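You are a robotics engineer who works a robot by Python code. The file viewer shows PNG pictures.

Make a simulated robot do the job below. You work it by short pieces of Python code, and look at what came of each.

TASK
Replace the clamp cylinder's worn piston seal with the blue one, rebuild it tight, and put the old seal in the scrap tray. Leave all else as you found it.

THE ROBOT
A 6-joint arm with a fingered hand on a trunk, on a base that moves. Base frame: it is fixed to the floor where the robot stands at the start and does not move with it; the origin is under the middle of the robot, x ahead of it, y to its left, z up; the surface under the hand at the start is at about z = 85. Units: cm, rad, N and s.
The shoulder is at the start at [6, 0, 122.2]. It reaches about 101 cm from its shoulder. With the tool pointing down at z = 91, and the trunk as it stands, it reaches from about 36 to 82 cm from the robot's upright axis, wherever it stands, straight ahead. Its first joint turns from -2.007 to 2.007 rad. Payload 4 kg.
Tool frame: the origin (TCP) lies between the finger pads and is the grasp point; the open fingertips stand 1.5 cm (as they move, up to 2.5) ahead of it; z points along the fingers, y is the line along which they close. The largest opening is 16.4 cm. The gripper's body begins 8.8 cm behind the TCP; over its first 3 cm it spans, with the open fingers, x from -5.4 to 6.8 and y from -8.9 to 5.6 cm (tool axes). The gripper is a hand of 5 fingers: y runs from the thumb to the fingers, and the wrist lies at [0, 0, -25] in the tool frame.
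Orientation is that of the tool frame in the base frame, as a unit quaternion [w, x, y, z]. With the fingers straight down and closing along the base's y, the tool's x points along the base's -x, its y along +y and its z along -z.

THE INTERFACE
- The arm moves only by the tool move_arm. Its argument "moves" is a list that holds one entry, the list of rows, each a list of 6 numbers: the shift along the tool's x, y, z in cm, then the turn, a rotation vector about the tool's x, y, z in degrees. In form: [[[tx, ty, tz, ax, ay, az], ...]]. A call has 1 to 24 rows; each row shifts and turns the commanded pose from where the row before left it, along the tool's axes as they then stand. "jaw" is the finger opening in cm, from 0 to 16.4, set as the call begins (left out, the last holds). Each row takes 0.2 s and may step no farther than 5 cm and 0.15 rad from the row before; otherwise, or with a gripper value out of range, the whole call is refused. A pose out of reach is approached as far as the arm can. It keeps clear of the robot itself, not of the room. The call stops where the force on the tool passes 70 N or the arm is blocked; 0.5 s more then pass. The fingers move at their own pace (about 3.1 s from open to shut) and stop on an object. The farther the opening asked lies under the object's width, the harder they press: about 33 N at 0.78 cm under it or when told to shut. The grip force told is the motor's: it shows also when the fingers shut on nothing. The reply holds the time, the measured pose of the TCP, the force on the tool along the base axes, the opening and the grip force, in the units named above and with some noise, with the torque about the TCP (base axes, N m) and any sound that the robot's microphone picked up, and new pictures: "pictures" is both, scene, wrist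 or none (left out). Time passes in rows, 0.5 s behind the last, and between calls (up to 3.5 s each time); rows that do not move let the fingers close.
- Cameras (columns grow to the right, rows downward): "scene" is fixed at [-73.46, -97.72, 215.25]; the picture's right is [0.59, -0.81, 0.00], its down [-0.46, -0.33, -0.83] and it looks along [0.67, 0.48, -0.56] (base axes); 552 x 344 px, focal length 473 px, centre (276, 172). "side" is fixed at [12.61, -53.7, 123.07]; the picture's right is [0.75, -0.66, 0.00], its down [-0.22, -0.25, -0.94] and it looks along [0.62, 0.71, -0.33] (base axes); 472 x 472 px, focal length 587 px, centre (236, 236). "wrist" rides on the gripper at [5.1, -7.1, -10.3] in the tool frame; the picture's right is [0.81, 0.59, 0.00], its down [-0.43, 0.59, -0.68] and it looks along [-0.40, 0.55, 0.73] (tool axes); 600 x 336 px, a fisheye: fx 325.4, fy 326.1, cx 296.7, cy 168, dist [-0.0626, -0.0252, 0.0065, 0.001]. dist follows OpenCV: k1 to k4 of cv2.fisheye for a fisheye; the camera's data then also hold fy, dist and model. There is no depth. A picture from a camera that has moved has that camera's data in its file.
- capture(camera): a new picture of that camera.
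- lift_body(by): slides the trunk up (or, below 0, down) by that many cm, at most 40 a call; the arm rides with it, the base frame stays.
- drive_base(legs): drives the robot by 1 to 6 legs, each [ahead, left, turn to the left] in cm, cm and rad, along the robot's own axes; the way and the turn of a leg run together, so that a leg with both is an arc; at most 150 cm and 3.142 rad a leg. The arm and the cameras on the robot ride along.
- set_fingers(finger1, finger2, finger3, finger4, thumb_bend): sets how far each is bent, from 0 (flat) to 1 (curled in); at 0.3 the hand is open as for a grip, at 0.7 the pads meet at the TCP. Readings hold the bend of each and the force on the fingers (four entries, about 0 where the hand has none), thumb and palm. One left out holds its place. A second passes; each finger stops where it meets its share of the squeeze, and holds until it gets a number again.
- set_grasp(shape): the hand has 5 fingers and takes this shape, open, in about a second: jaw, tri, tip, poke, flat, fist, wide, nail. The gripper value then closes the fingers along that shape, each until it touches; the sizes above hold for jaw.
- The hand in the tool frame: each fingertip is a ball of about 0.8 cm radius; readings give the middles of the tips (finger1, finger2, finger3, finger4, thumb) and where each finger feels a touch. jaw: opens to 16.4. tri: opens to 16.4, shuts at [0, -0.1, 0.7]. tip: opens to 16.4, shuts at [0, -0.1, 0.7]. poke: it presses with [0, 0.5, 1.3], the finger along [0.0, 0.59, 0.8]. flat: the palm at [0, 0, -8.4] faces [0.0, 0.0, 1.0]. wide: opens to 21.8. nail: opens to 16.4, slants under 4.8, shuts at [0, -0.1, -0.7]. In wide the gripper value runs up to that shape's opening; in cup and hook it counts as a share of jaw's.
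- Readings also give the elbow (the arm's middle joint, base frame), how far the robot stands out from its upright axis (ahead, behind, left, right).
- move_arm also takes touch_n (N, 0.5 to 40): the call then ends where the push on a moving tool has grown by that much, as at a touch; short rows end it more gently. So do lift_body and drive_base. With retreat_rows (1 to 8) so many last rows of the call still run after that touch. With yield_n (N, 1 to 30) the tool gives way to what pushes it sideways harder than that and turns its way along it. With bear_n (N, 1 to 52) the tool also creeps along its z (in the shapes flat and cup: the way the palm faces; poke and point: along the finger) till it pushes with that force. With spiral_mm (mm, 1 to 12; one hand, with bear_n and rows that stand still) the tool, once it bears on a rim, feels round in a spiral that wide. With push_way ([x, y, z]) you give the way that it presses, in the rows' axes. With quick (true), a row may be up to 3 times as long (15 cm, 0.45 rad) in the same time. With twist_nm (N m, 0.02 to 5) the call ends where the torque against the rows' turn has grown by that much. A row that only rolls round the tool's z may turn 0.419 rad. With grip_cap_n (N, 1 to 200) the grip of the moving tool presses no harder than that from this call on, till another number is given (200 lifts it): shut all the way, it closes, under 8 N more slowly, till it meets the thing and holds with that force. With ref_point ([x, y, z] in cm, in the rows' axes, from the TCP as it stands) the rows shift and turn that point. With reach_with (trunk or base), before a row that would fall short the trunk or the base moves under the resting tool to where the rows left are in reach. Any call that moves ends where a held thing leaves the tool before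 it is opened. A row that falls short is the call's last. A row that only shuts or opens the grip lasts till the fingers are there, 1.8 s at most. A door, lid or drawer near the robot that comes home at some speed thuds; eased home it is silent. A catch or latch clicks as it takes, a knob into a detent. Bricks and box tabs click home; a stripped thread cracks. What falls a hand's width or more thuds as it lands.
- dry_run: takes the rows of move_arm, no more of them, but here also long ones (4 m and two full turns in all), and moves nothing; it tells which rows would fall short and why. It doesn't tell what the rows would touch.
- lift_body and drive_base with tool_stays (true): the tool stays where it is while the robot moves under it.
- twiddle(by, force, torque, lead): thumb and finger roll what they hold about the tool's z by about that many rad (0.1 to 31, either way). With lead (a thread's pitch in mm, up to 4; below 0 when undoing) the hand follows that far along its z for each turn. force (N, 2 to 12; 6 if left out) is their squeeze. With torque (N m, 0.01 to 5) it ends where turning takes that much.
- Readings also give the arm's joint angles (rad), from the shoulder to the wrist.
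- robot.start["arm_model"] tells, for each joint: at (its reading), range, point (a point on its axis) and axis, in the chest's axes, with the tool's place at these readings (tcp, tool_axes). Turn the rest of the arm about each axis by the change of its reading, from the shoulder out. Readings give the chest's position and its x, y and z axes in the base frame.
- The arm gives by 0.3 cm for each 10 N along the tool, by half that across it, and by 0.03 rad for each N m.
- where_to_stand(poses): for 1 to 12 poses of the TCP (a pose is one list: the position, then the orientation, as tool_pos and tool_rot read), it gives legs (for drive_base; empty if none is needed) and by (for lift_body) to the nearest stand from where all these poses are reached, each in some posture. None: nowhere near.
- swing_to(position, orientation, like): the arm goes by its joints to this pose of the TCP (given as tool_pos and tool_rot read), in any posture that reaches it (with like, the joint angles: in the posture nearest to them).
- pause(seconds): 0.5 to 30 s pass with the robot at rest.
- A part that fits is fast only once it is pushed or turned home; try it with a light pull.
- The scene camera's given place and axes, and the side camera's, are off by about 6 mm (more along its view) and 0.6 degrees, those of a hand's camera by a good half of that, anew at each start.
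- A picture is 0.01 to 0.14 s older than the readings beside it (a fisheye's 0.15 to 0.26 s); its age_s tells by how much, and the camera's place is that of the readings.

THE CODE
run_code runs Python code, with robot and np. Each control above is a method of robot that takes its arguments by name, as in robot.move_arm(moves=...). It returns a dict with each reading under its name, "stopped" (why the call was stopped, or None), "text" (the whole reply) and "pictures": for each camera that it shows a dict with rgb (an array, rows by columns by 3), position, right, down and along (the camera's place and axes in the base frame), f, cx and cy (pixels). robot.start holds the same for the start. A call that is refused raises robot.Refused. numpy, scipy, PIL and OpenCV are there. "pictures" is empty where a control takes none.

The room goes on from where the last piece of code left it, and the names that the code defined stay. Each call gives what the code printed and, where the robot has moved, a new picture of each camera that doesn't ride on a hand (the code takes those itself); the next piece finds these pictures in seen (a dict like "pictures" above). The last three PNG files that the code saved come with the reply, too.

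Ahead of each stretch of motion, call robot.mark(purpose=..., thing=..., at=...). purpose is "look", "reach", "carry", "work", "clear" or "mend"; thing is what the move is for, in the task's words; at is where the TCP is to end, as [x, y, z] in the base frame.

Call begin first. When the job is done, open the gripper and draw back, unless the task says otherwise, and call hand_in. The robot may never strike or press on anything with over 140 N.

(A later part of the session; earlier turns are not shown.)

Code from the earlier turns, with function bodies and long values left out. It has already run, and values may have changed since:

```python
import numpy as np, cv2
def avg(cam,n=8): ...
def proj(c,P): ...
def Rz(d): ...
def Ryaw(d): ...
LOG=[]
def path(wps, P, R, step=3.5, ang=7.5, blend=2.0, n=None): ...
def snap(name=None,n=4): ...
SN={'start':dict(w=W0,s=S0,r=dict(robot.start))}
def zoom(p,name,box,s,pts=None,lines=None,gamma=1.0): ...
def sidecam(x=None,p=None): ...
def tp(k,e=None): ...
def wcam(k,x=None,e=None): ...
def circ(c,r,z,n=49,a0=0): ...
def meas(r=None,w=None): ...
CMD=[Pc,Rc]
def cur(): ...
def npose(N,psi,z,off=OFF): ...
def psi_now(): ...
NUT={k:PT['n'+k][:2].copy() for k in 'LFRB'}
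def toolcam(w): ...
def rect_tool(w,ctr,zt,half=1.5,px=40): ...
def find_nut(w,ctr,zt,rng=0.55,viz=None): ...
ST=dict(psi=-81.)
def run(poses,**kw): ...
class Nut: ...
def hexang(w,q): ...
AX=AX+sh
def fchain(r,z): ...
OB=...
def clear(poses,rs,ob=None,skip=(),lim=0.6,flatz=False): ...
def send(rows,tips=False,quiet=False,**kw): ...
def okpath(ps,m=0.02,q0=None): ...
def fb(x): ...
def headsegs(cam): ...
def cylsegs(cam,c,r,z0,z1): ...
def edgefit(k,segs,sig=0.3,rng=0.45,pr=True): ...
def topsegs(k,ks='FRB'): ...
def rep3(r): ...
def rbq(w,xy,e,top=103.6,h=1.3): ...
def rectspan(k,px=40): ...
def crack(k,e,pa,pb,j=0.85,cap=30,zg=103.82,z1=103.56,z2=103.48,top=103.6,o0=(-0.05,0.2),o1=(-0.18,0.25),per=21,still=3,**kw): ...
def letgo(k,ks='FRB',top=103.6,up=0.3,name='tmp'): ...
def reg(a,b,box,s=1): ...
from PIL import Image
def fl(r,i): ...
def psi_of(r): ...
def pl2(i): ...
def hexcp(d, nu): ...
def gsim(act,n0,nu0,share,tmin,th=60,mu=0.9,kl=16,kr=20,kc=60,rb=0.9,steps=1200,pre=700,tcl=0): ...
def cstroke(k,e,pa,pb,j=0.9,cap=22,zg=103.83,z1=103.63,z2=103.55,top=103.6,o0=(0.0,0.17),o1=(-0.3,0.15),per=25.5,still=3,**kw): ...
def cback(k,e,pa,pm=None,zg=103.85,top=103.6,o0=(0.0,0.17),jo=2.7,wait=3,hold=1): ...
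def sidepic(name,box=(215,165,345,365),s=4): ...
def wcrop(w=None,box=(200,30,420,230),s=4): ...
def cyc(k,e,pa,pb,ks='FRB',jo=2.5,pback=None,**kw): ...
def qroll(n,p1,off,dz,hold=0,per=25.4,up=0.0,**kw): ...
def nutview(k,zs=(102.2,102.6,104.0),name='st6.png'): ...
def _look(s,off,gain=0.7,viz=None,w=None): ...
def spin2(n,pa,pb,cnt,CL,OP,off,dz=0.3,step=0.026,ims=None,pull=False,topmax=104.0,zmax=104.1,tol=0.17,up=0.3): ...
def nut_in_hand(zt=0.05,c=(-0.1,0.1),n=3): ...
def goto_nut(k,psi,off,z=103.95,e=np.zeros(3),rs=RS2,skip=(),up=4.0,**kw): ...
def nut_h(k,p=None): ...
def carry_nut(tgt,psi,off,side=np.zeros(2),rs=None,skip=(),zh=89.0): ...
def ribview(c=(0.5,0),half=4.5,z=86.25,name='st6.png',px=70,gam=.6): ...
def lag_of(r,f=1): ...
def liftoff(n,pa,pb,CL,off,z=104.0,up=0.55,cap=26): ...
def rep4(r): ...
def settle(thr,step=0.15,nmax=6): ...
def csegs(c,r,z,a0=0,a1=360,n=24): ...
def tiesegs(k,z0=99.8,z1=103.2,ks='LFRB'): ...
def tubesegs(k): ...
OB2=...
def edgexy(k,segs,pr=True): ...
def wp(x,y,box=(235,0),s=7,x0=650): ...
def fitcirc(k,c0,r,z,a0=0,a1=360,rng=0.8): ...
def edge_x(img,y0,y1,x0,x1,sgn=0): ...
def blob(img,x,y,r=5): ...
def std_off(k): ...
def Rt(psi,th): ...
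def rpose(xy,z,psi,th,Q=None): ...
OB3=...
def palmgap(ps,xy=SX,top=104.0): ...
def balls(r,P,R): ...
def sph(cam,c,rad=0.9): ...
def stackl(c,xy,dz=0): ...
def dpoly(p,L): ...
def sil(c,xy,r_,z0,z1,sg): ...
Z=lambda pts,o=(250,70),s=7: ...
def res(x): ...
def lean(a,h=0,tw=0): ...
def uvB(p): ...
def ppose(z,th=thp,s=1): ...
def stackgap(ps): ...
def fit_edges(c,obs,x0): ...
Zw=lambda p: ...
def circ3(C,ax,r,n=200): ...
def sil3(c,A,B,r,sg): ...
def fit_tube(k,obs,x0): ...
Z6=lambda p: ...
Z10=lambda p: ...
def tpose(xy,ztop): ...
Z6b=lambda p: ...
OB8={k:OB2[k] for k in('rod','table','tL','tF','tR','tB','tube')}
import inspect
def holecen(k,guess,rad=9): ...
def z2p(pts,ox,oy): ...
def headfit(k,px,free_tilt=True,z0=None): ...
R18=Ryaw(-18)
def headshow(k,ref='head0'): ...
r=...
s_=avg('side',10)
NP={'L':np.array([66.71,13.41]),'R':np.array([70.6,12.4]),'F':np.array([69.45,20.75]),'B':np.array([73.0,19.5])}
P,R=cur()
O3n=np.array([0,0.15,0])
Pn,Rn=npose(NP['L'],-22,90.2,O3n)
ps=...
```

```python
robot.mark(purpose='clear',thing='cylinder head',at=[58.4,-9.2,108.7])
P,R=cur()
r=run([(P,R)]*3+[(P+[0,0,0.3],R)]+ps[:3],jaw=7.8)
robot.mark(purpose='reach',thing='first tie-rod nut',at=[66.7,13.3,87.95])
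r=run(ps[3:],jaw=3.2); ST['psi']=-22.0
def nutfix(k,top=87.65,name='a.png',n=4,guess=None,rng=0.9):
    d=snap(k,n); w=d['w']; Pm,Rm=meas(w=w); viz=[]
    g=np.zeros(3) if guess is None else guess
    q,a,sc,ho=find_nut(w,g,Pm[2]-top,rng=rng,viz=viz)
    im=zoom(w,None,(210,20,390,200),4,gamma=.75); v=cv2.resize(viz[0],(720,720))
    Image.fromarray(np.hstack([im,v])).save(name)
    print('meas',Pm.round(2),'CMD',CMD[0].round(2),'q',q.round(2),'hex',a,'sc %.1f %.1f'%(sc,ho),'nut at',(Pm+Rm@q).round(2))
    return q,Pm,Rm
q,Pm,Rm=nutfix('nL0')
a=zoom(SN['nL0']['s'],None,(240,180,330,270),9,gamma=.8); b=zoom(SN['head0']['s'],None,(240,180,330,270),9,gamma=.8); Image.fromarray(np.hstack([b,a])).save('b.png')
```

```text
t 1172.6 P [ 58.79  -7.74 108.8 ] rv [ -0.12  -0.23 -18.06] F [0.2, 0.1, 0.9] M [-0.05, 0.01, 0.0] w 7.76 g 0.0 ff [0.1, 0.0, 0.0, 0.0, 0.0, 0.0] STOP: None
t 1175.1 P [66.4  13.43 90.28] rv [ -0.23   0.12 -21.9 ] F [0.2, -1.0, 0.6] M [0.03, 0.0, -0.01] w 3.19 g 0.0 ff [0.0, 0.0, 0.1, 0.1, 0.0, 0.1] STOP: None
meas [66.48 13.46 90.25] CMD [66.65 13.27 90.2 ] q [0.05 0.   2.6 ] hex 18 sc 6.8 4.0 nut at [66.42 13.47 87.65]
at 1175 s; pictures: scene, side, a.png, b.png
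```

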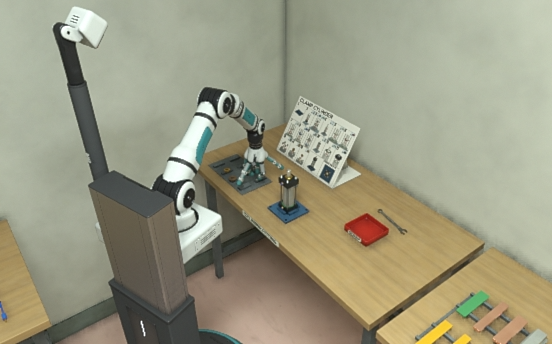

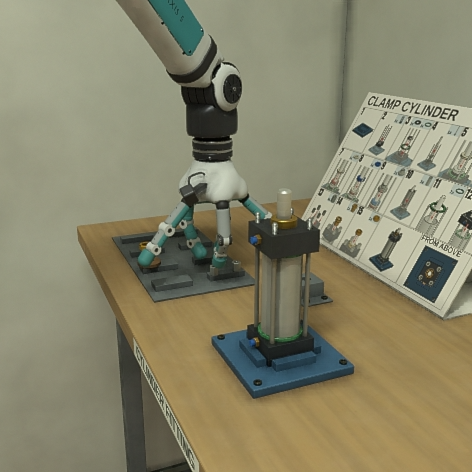

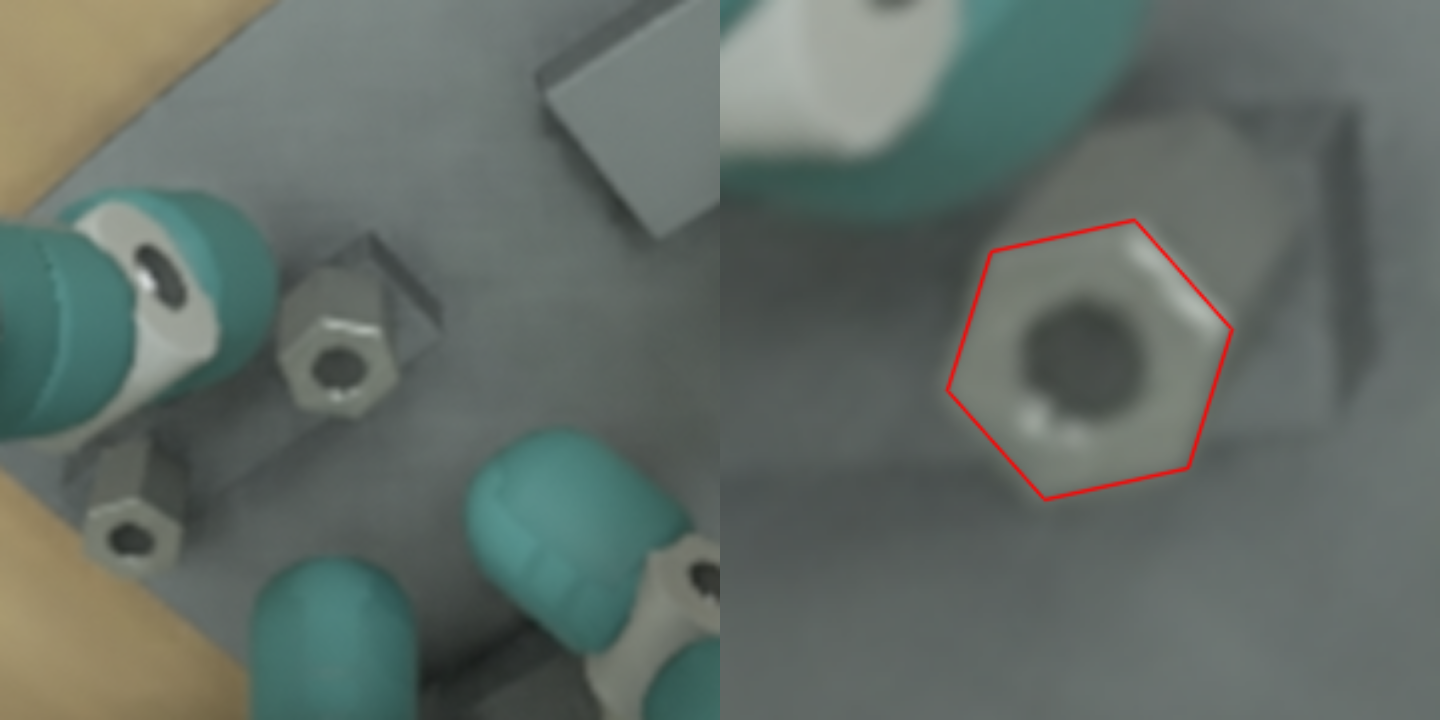

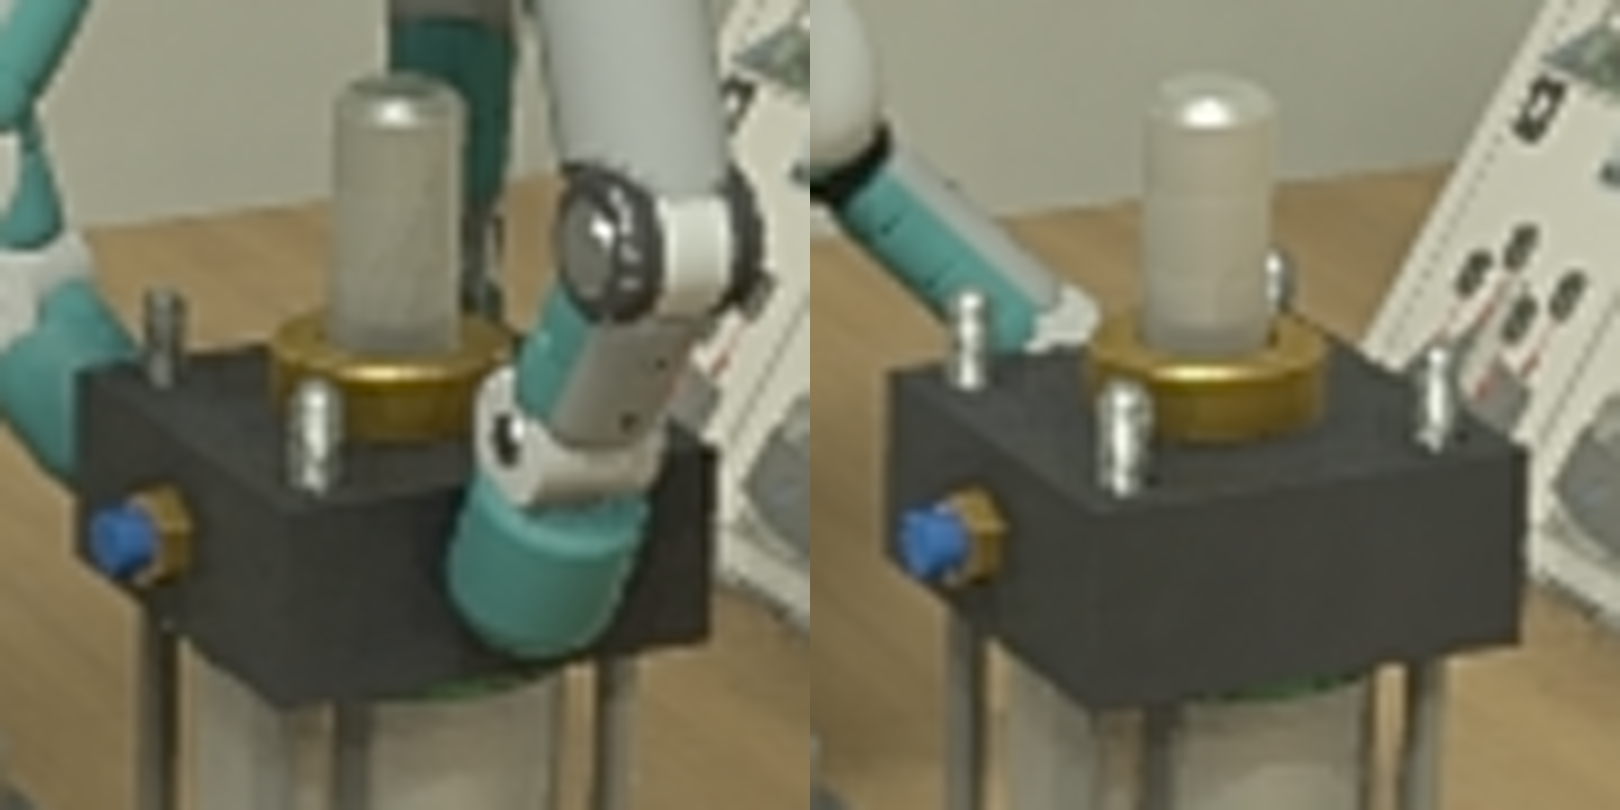

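```python
def nutgrab(q,Pm,z=87.92,tgt=np.array([0,0.08]),cap=12,jaw=0.9):
    P,R=cur(); d=R@np.r_[q[:2]-tgt,0]; dz=z-Pm[2]
    ps=[(P+d*0.7+[0,0,dz*0.4],R),(P+d+[0,0,dz*0.8],R),(P+d+[0,0,dz],R)]
    r=run(ps,jaw=2.7)
    r=send([[0]*6]*2,jaw=jaw,grip_cap_n=cap); rep3(r); return r
r=nutgrab(q,Pm)
q,Pm,Rm=nutfix('nL1',rng=0.5)
```

```text
t 1176.2 P [66.54 13.34 87.84] rv [ -0.46   0.   -21.79] F [-0.3, -0.3, -0.2] M [0.02, -0.02, -0.01] w 2.61 g 0.1 ff [0.0, 1.6, 1.2, 0.0, 2.3, 0.0] STOP: None
   extra {'touch': [None, [0.35, 0.57, 0.25], [-0.43, 0.72, 0.27], None, [0.06, -0.68, 0.21]]}
t 1177.8 P [66.6  13.44 87.83] rv [ -0.12   0.   -21.9 ] F [-0.5, 3.8, 2.1] M [0.06, 0.01, -0.03] w 1.4 g 12.1 ff [0.0, 8.8, 4.7, 0.1, 6.9, 0.0] STOP: None
   extra {'mean force': [0.3, 1.97, 2.62], 'touch': [None, [0.78, 0.9, 1.12], [-0.32, 0.72, 0.48], None, [0.09, -0.5, 0.45]]}
t 1177.8 w 1.4 F [-0.5, 3.8, 2.1] Mz -0.03 ff [8.8, 4.7, 6.9] lag [2, 2] rho [1.47 1.34 1.15] z [0.68 0.59 0.45]  
meas [66.53 13.55 87.8 ] CMD [66.58 13.22 87.87] q [0.   0.18 0.15] hex 21 sc 6.1 4.0 nut at [66.6  13.71 87.65]
at 1178 s; pictures: scene, side, a.png
```

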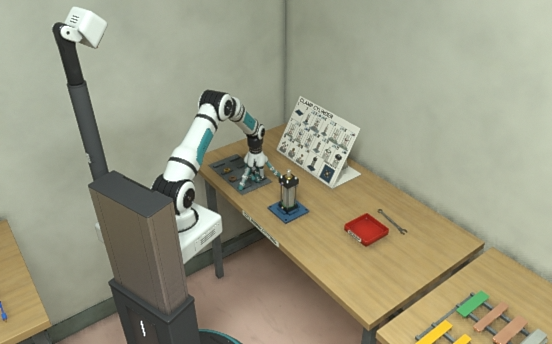

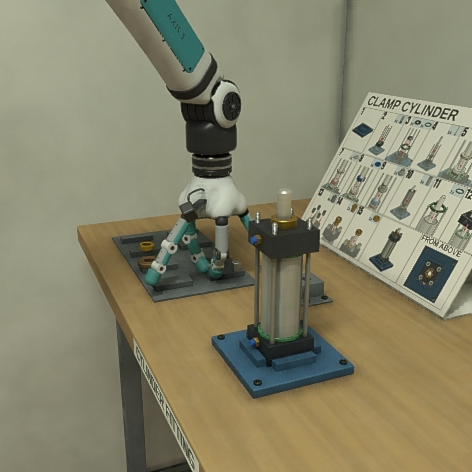

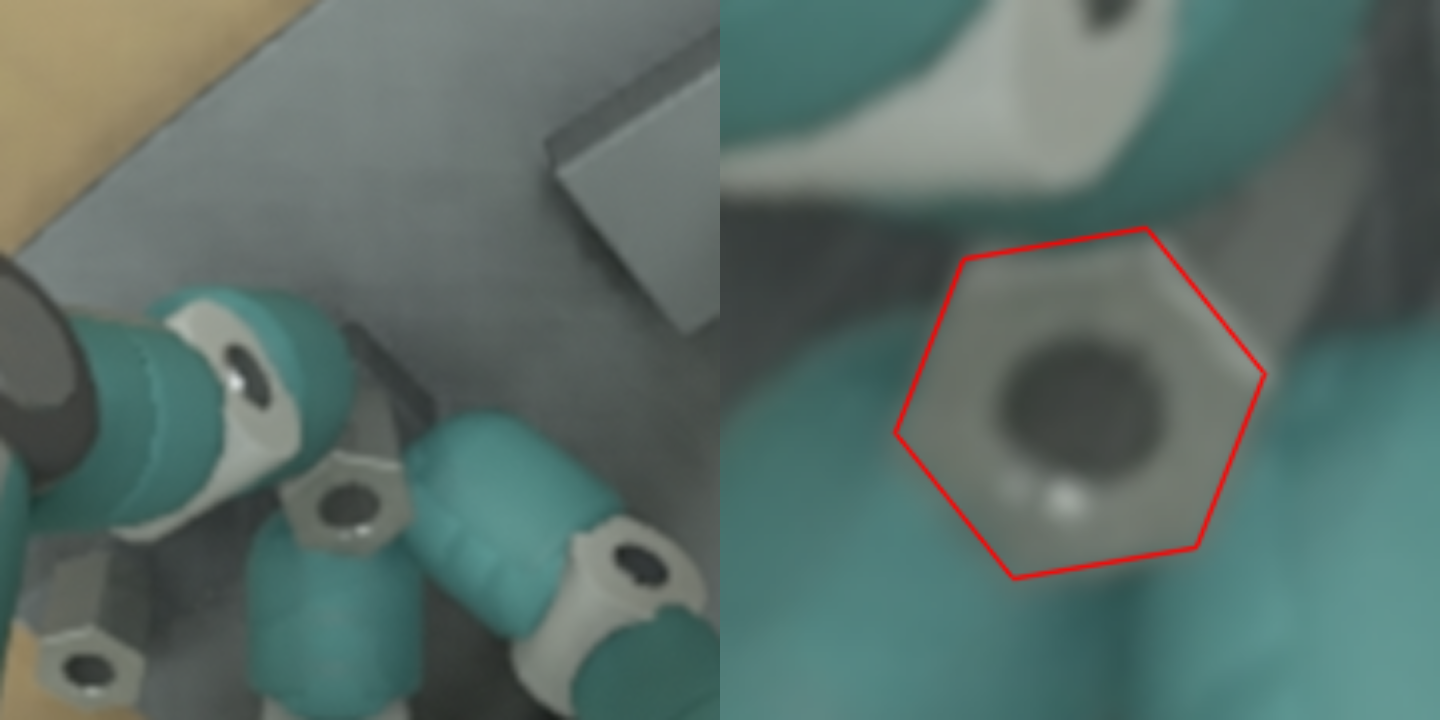

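```python
print(LOG[-2]['fingertips'],LOG[-1]['fingertips'])
def nutcarry(k,psi,qo,zt=105.7,side=None,run_=True):
    P,R=cur(); p0=ST['psi']; off=np.r_[qo[:2],0]; Pn,Rn=npose(NUT[k],psi,zt,off)
    out=np.r_[np.array(NUT[k])-AX[:2],0]/3
    f=lambda t:Ryaw(p0+t*(psi-p0))
    if side is None: wps=[(P+[0,0,3.0],f(0.03)),(np.r_[(P+0.55*(Pn-P))[:2],104.5],f(0.7)),(Pn+out*1.5+[0,0,1.6],Rn),(Pn,Rn)]
    else: wps=side(P,Pn,Rn,f,out)
    ps=[(P+[0,0,0.5],R)]+path(wps,P+[0,0,0.5],R,step=3.3,ang=8.2,blend=1.8)
    m=min(clear(ps,[11.8,1.4,1.4,11.8,1.3],ob=OBN,lim=0.8),clear(ps,[9,1.4,1.4,9,1.3],ob=OBN,lim=0.8,flatz=True)); ok=okpath(ps); print(len(ps))
    if not run_ or m<0.1 or not ok: return ps
    robot.mark(purpose='carry',thing='tie-rod nut',at=[float(Pn[0]),float(Pn[1]),104.2])
    r=run(ps,quiet=True); ST['psi']=float(psi); rep3(r); return r
OBN={k:OB[k] for k in ('rod','gland','head','body','port')}
for k in 'LFRB': OBN['t'+k]=OB2['t'+k]
r=nutcarry('L',-22,np.array([0,0.15]))
d=snap('nL2'); 
zoom(d['w'],'a.png',(210,20,390,200),5,gamma=.75); zoom(d['s'],'b.png',(230,170,320,260),9,gamma=.8)
```

```text
[[10.72, -3.51, -0.57], [0.77, 1.1, 0.3], [-0.74, 1.18, 0.24], [-10.54, -3.37, -0.5], [-0.05, -1.38, 0.17]] [[10.23, -3.21, -0.09], [0.81, 1.23, 0.68], [-0.84, 1.05, 0.59], [-9.74, -3.21, 0.22], [-0.05, -1.15, 0.45]]
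{'rod': (0.53, 'T.2', 11)}
{'rod': (0.53, 'T.2', 11)}
joint margin [1.74 0.69 0.71 2.86 0.5  1.67] max step 0.07 end [ 0.14  0.4   1.85 -0.    0.89 -1.33]
12
t 1180.7 w 1.38 F [-0.3, 0.0, 0.4] Mz 0.0 ff [4.5, 2.7, 5.3] lag [-1, 5] rho [1.31 1.37 1.26] z [0.59 0.5  0.56]
at 1181 s; pictures: scene, side, a.png, b.png
```

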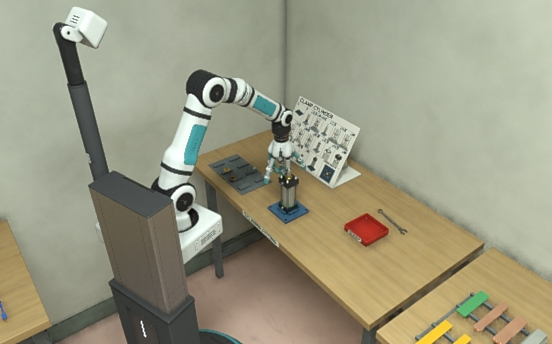

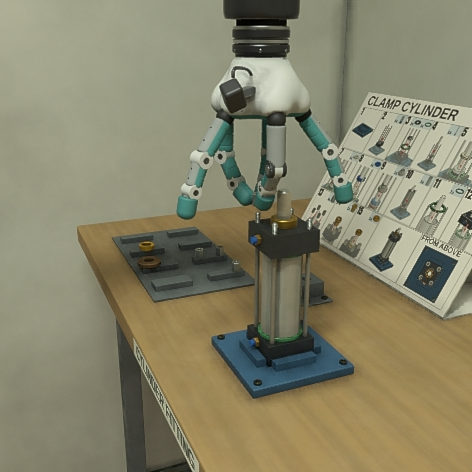

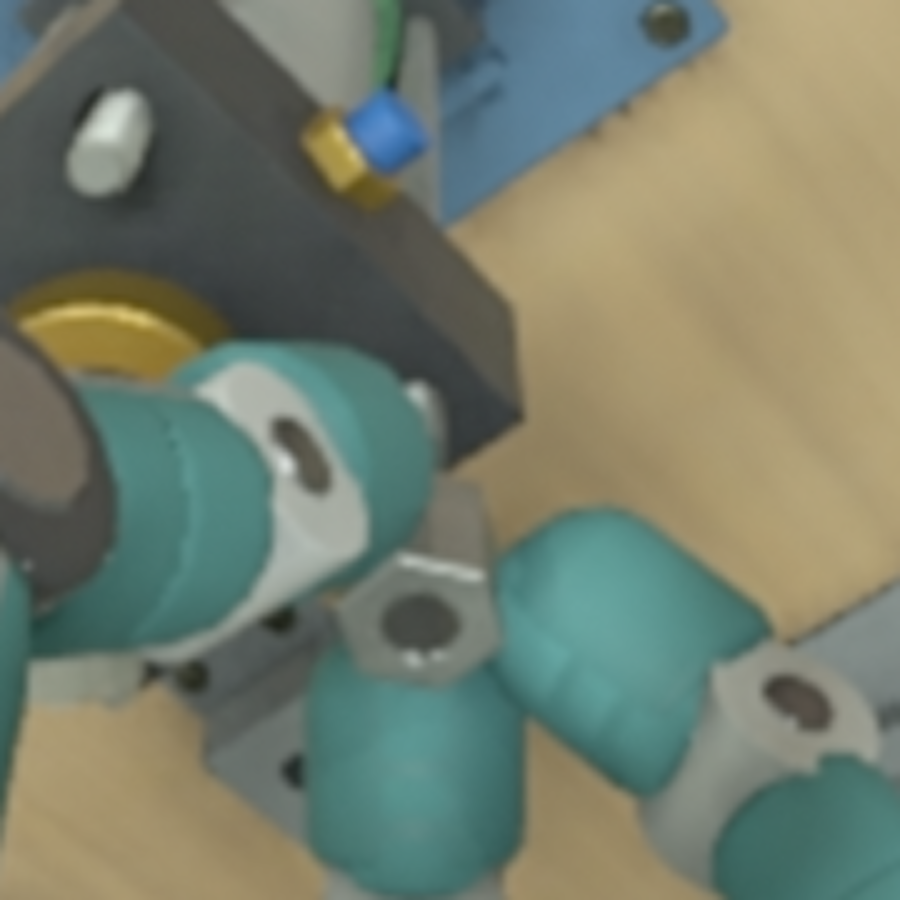

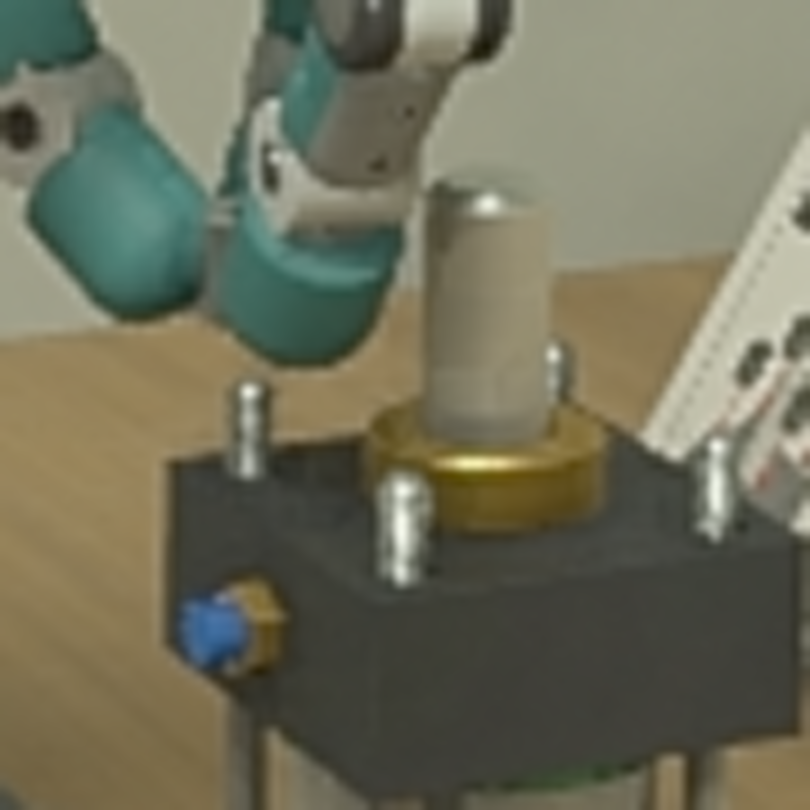

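```python
def baresegs(k,bare='LFRB',nuts=''):
    o=wcam(k)['position']; S=headsegs(o)+cylsegs(o,AX,.8,103.6,106)
    for n in bare: S+=cylsegs(o,NUT[n],.27,102.3,103.25)*2
    for n in nuts: S+=cylsegs(o,NUT[n],.71,102.4,103.5)
    return S
def nutwire(q,a,R=np.eye(3)):
    t=np.radians(a+30+60*np.arange(7)); top=np.c_[.75*np.cos(t),.75*np.sin(t),np.zeros(7)]
    L_=[q+top@R.T,q+(top+[0,0,1.4])@R.T]+[q+np.array([top[i],top[i]+[0,0,1.4]])@R.T for i in range(6)]
    return L_
def overnut(k,nk,bare,nuts,zq=0.15,box=(200,20,400,200)):
    w=SN[k]['w']; q,a,sc,ho=find_nut(w,np.array([0,0.1,0]),zq,rng=0.4)
    e=edgefit(k,baresegs(k,bare,nuts)); P,R=tp(k); c=wcam(k); tc=toolcam(w)
    Ls=[proj(tc,l) for l in nutwire(q,a)]+[proj(c,np.array(s_)) for s_ in baresegs(k,bare,nuts)]+[proj(c,circ(NUT[n],.27,103.35)) for n in bare]+[proj(c,circ(AX,1.5,103.1))]
    zoom(w,'a.png',box,6,lines=Ls,gamma=.75)
    N=P+R@q; print('nut q',q.round(2),a,'sc %.1f'%sc,'nut top',N.round(2),'to rod',(np.array(NUT[nk])-N[:2]).round(2),'e',e.round(2))
    sc0=sidecam(); u=proj(sc0,np.r_[NUT[nk],104])[0].astype(int)
    zoom(SN[k]['s'],'b.png',(u[0]-30,u[1]-30,u[0]+30,u[1]+30),14,lines=[proj(sc0,P+l@R.T) for l in nutwire(q,a)[:2]]+[proj(sc0,circ(NUT[nk],.27,103.35))],gamma=.8)
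    return q,np.array(NUT[nk])-N[:2],e
q,dxy,e=overnut('nL2','L','LFRB','')
```

```text
edgefit nL2 shift [0.13 0.09 0.11] score 0.59 vs CMD [ 0.04  0.26 -0.06]
nut q [-0.02  0.    0.15] 21 sc 6.3 nut top [ 56.85  -7.04 105.49] to rod [-0.01 -0.11] e [ 0.04  0.26 -0.06]
at 1181 s; pictures: a.png, b.png
```

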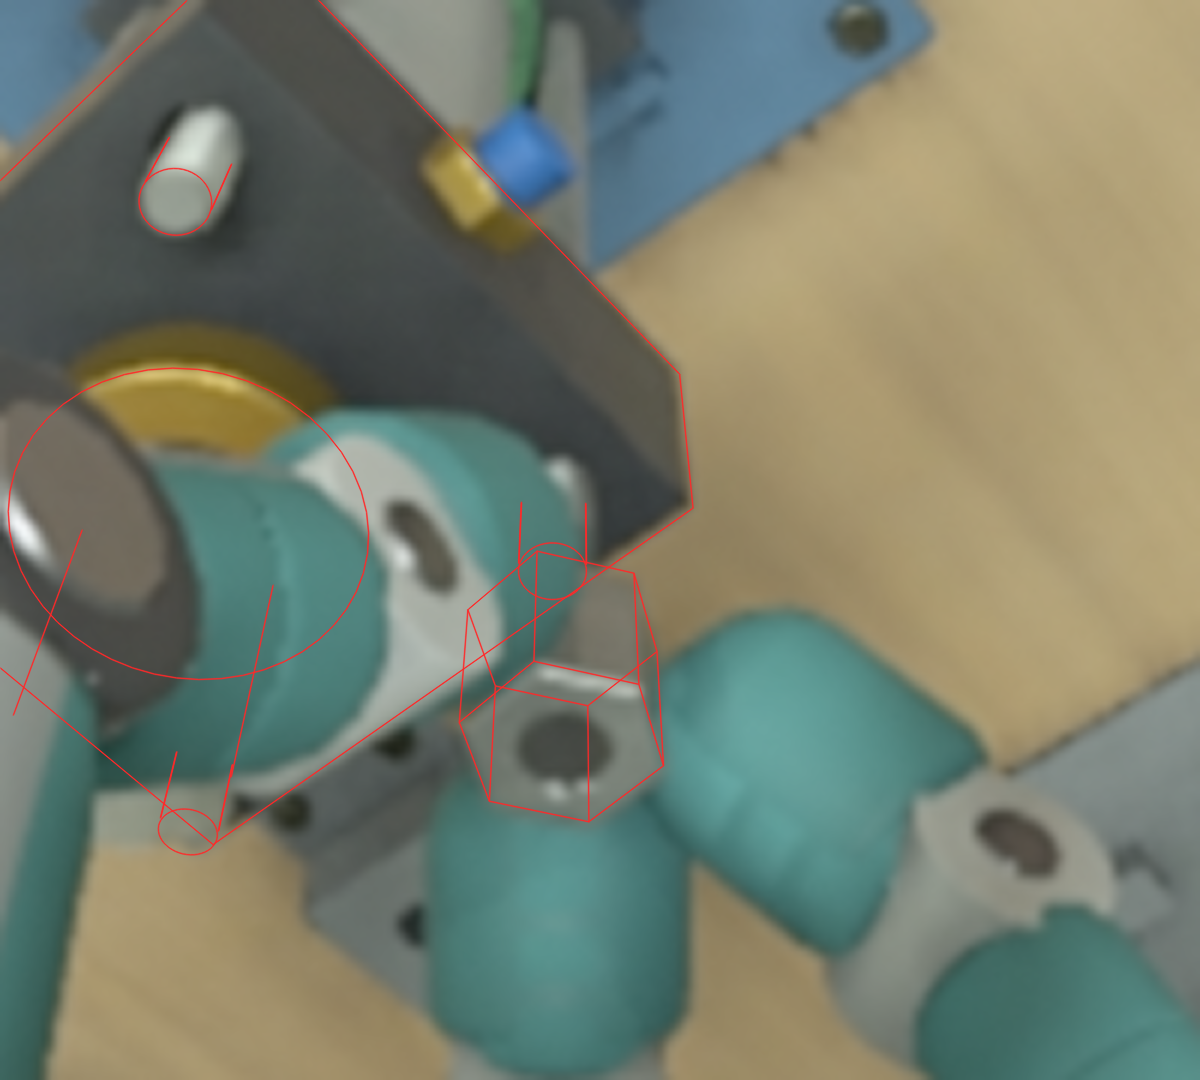

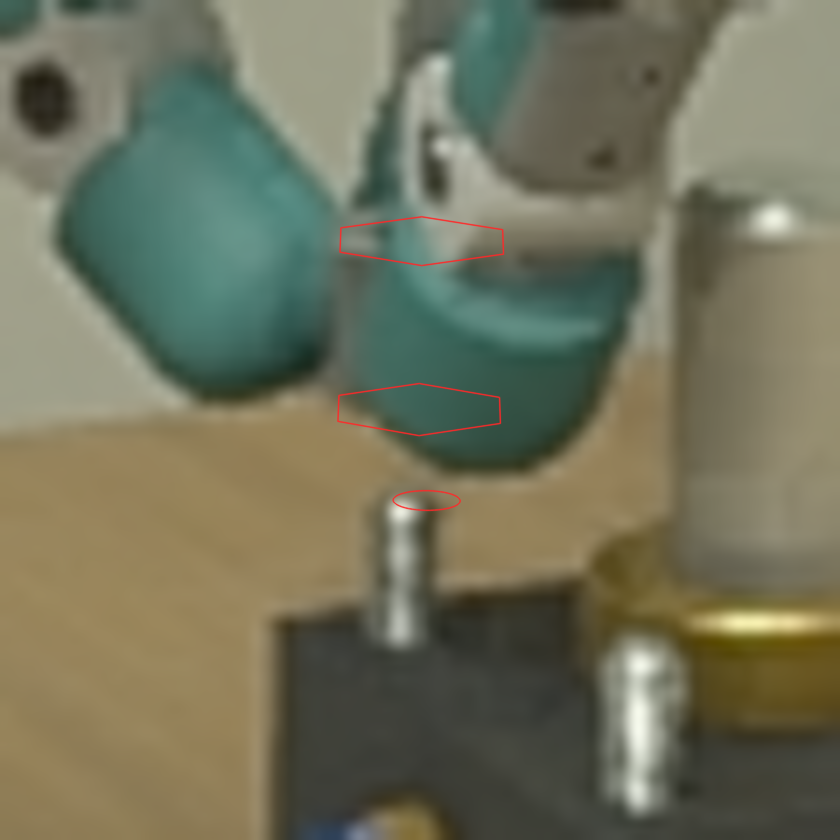

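```python
P,R=cur()
ps=[(P+np.array([-0.03,-0.04,-z]),R) for z in (0.35,0.6,0.8,1.0,1.2,1.4,1.55,1.7)]
r=run(ps,touch_n=2.5,quiet=True); rep3(r); print(r['tool_pos'])
d=snap('nL3'); q,dxy,e=overnut('nL3','L','LFRB','')
```

```text
t 1182.3 w 1.21 F [-0.1, -0.5, 0.6] Mz 0.0 ff [5.7, 3.9, 7.5] lag [-3, 0] rho [1.39 1.25 1.26] z [0.56 0.49 0.56] stopped in row 6: the force on the tool changed by as much as was asked; the commanded pose now lies on the row's line, as far along as the tool got 
[56.78, -7.19, 104.77]
edgefit nL3 shift [ 0.12 -0.05 -0.05] score 0.50 vs CMD [ 0.12 -0.05 -0.05]
nut q [0.03 0.   0.15] 21 sc 6.4 nut top [ 56.84  -7.24 104.59] to rod [-0.   0.1] e [ 0.12 -0.05 -0.05]
at 1182 s; pictures: scene, side, a.png, b.png
```

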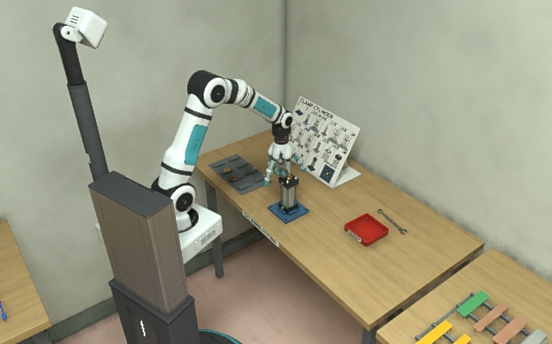

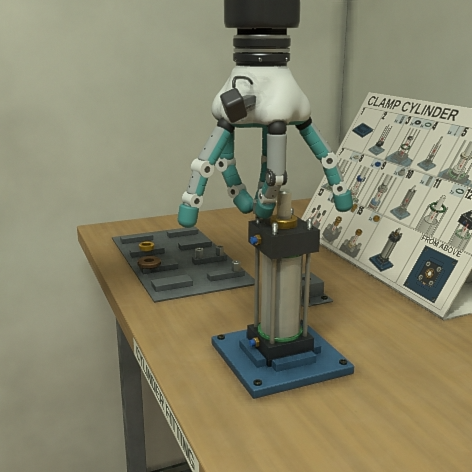

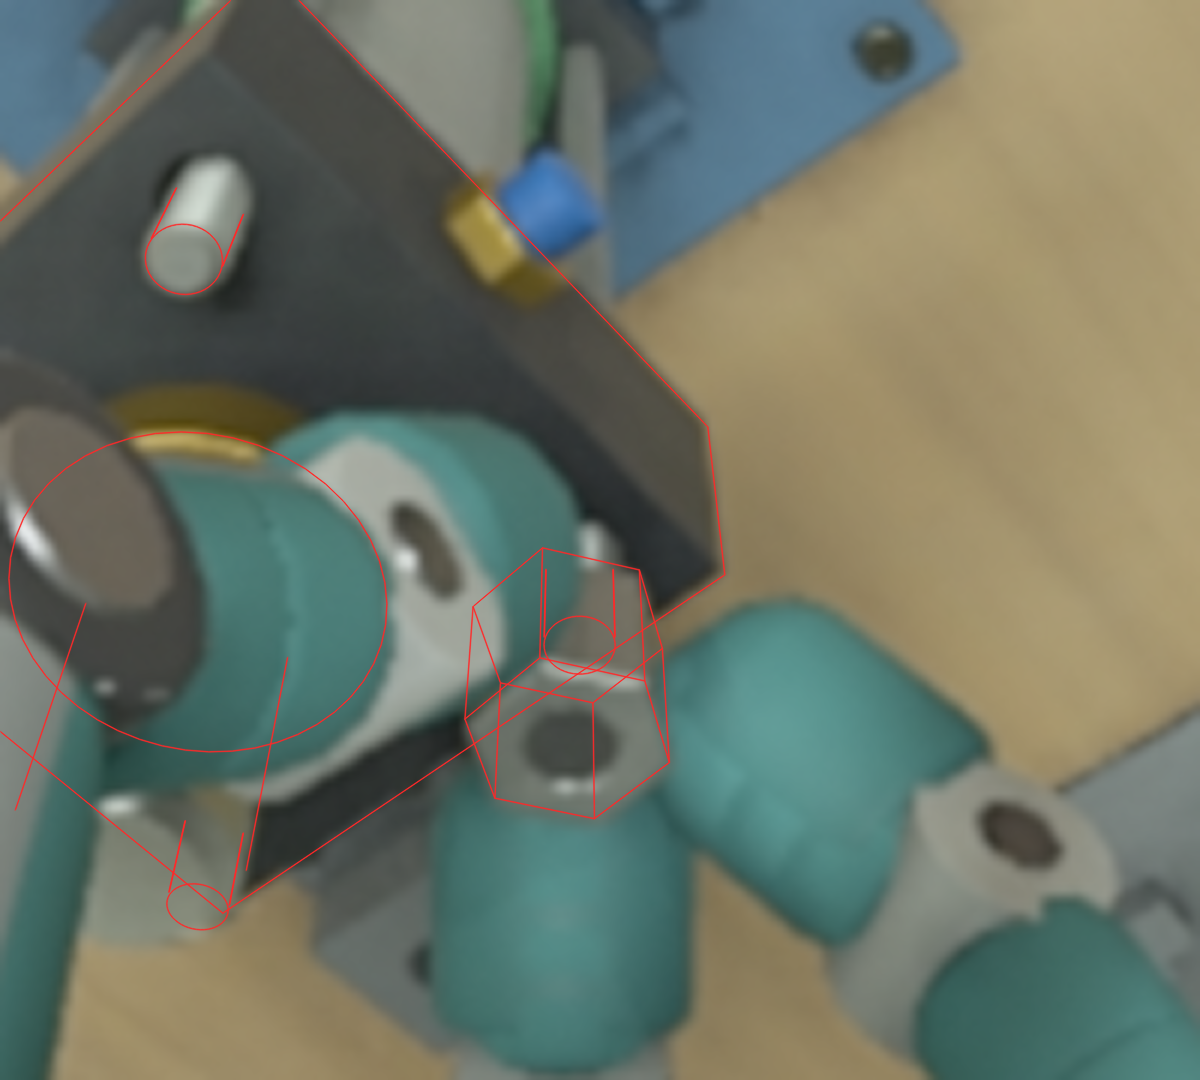

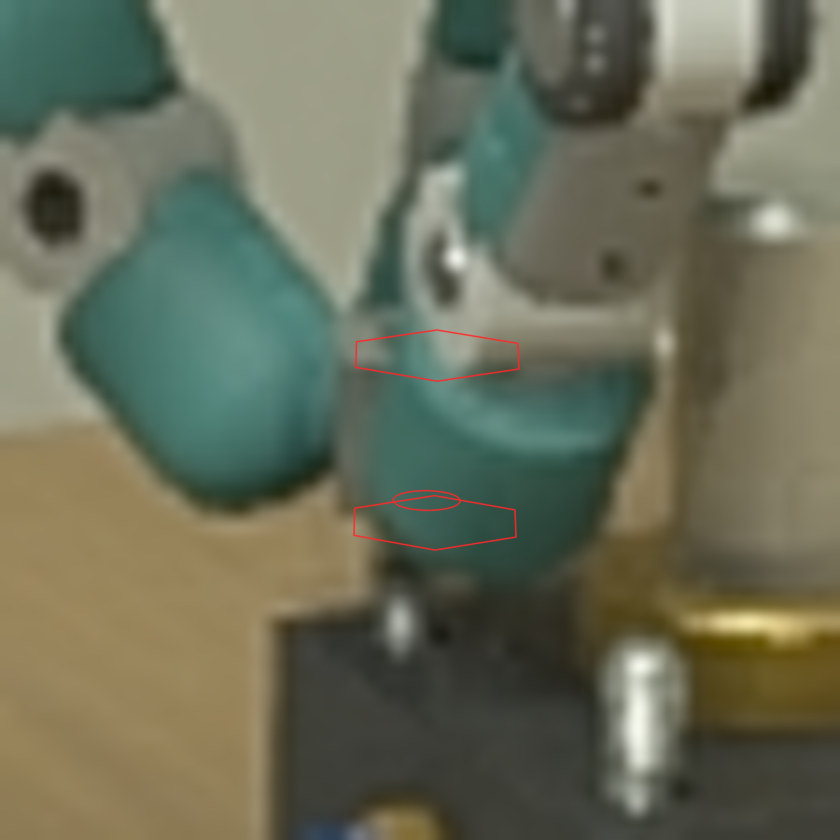

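```python
P,R=cur()
ps=[(P+np.array([-0.025,0.09,-z]),R) for z in (-0.05,0.1,0.25,0.4,0.55,0.7,0.85)]
r=run(ps,touch_n=2.5,quiet=True); rep3(r); print(r['tool_pos'],r.get('heard'))
d=snap('nL4'); q,dxy,e=overnut('nL4','L','LFRB','')
```

```text
t 1183.8 w 1.31 F [0.2, 1.5, 0.3] Mz 0.03 ff [6.2, 4.4, 7.7] lag [0, 1] rho [1.38 1.29 1.26] z [0.64 0.47 0.56] stopped in row 5: the force on the tool changed by as much as was asked; the commanded pose now lies on the row's line, as far along as the tool got 
[56.86, -7.22, 104.57] None
edgefit nL4 shift [ 0.12 -0.   -0.  ] score 0.52 vs CMD [ 0.12 -0.   -0.  ]
nut q [0.   0.03 0.15] 18 sc 6.4 nut top [ 56.81  -7.09 104.36] to rod [ 0.03 -0.05] e [ 0.12 -0.   -0.  ]
at 1184 s; pictures: scene, side, a.png, b.png
```

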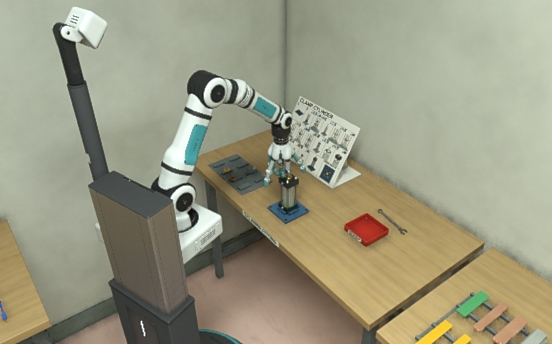

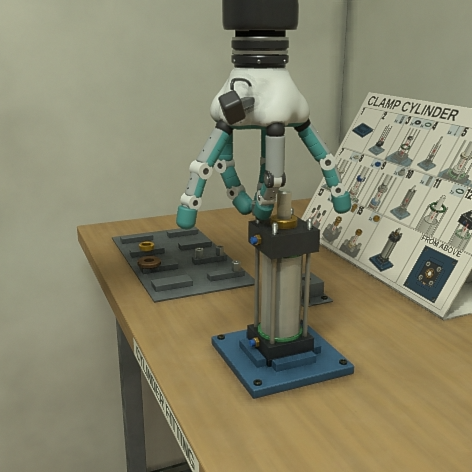

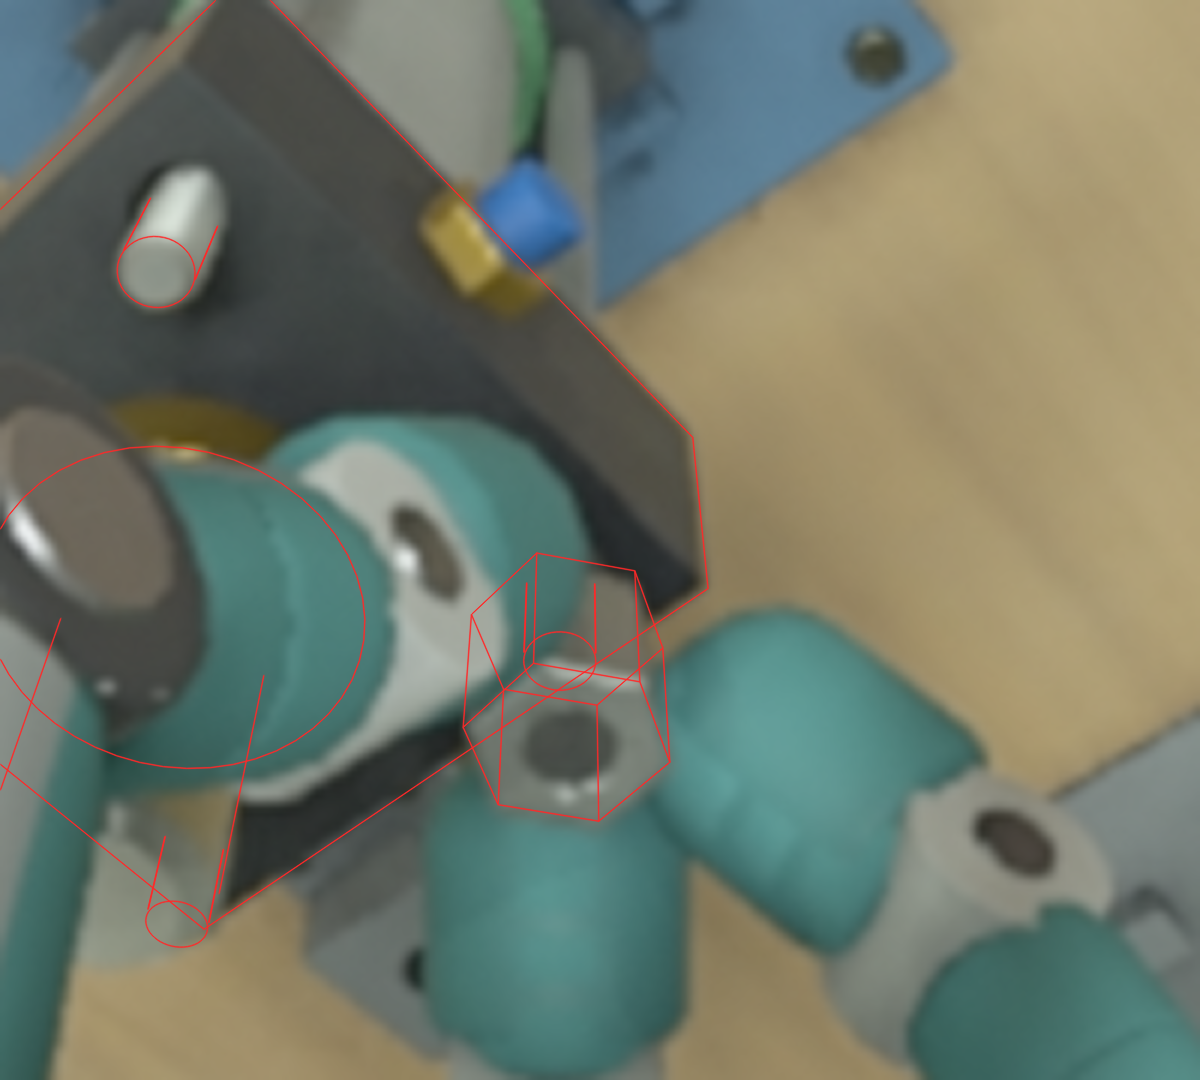

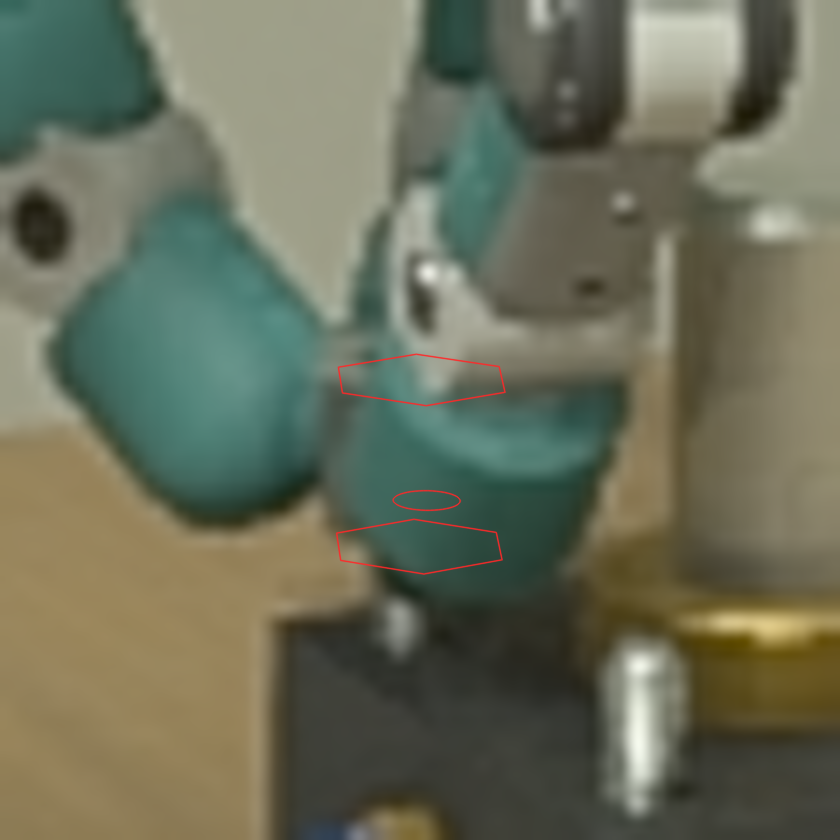

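```python
robot.mark(purpose='work',thing='left tie-rod nut',at=[56.8,-7.15,104.1])
P,R=cur()
ps=[(P+np.array([0.01,0.02,-z]),Rz(-4*(i+1))@R) for i,z in enumerate((0.1,0.2,0.3,0.4,0.5,0.6))]
r=run(ps,touch_n=4,quiet=True); rep3(r); print(r['tool_pos'],r.get('heard'),psi_now())
d=snap('nL5'); q,dxy,e=overnut('nL5','L','LFRB','')
```

```text
t 1185.5 w 1.34 F [2.6, 1.7, -0.4] Mz 0.0 ff [7.3, 4.6, 7.1] lag [0, -5] rho [1.44 1.29 1.02] z [0.57 0.4  0.51]  
[56.72, -7.24, 103.95] None -45.892553967218376
edgefit nL5 shift [ 0.14  0.03 -0.06] score 0.42 vs CMD [ 0.15 -0.07  0.01]
nut q [0.   0.1  0.15] 21 sc 6.2 nut top [ 56.91  -7.1  103.77] to rod [-0.07 -0.05] e [ 0.15 -0.07  0.01]
at 1185 s; pictures: scene, side, a.png, b.png
```

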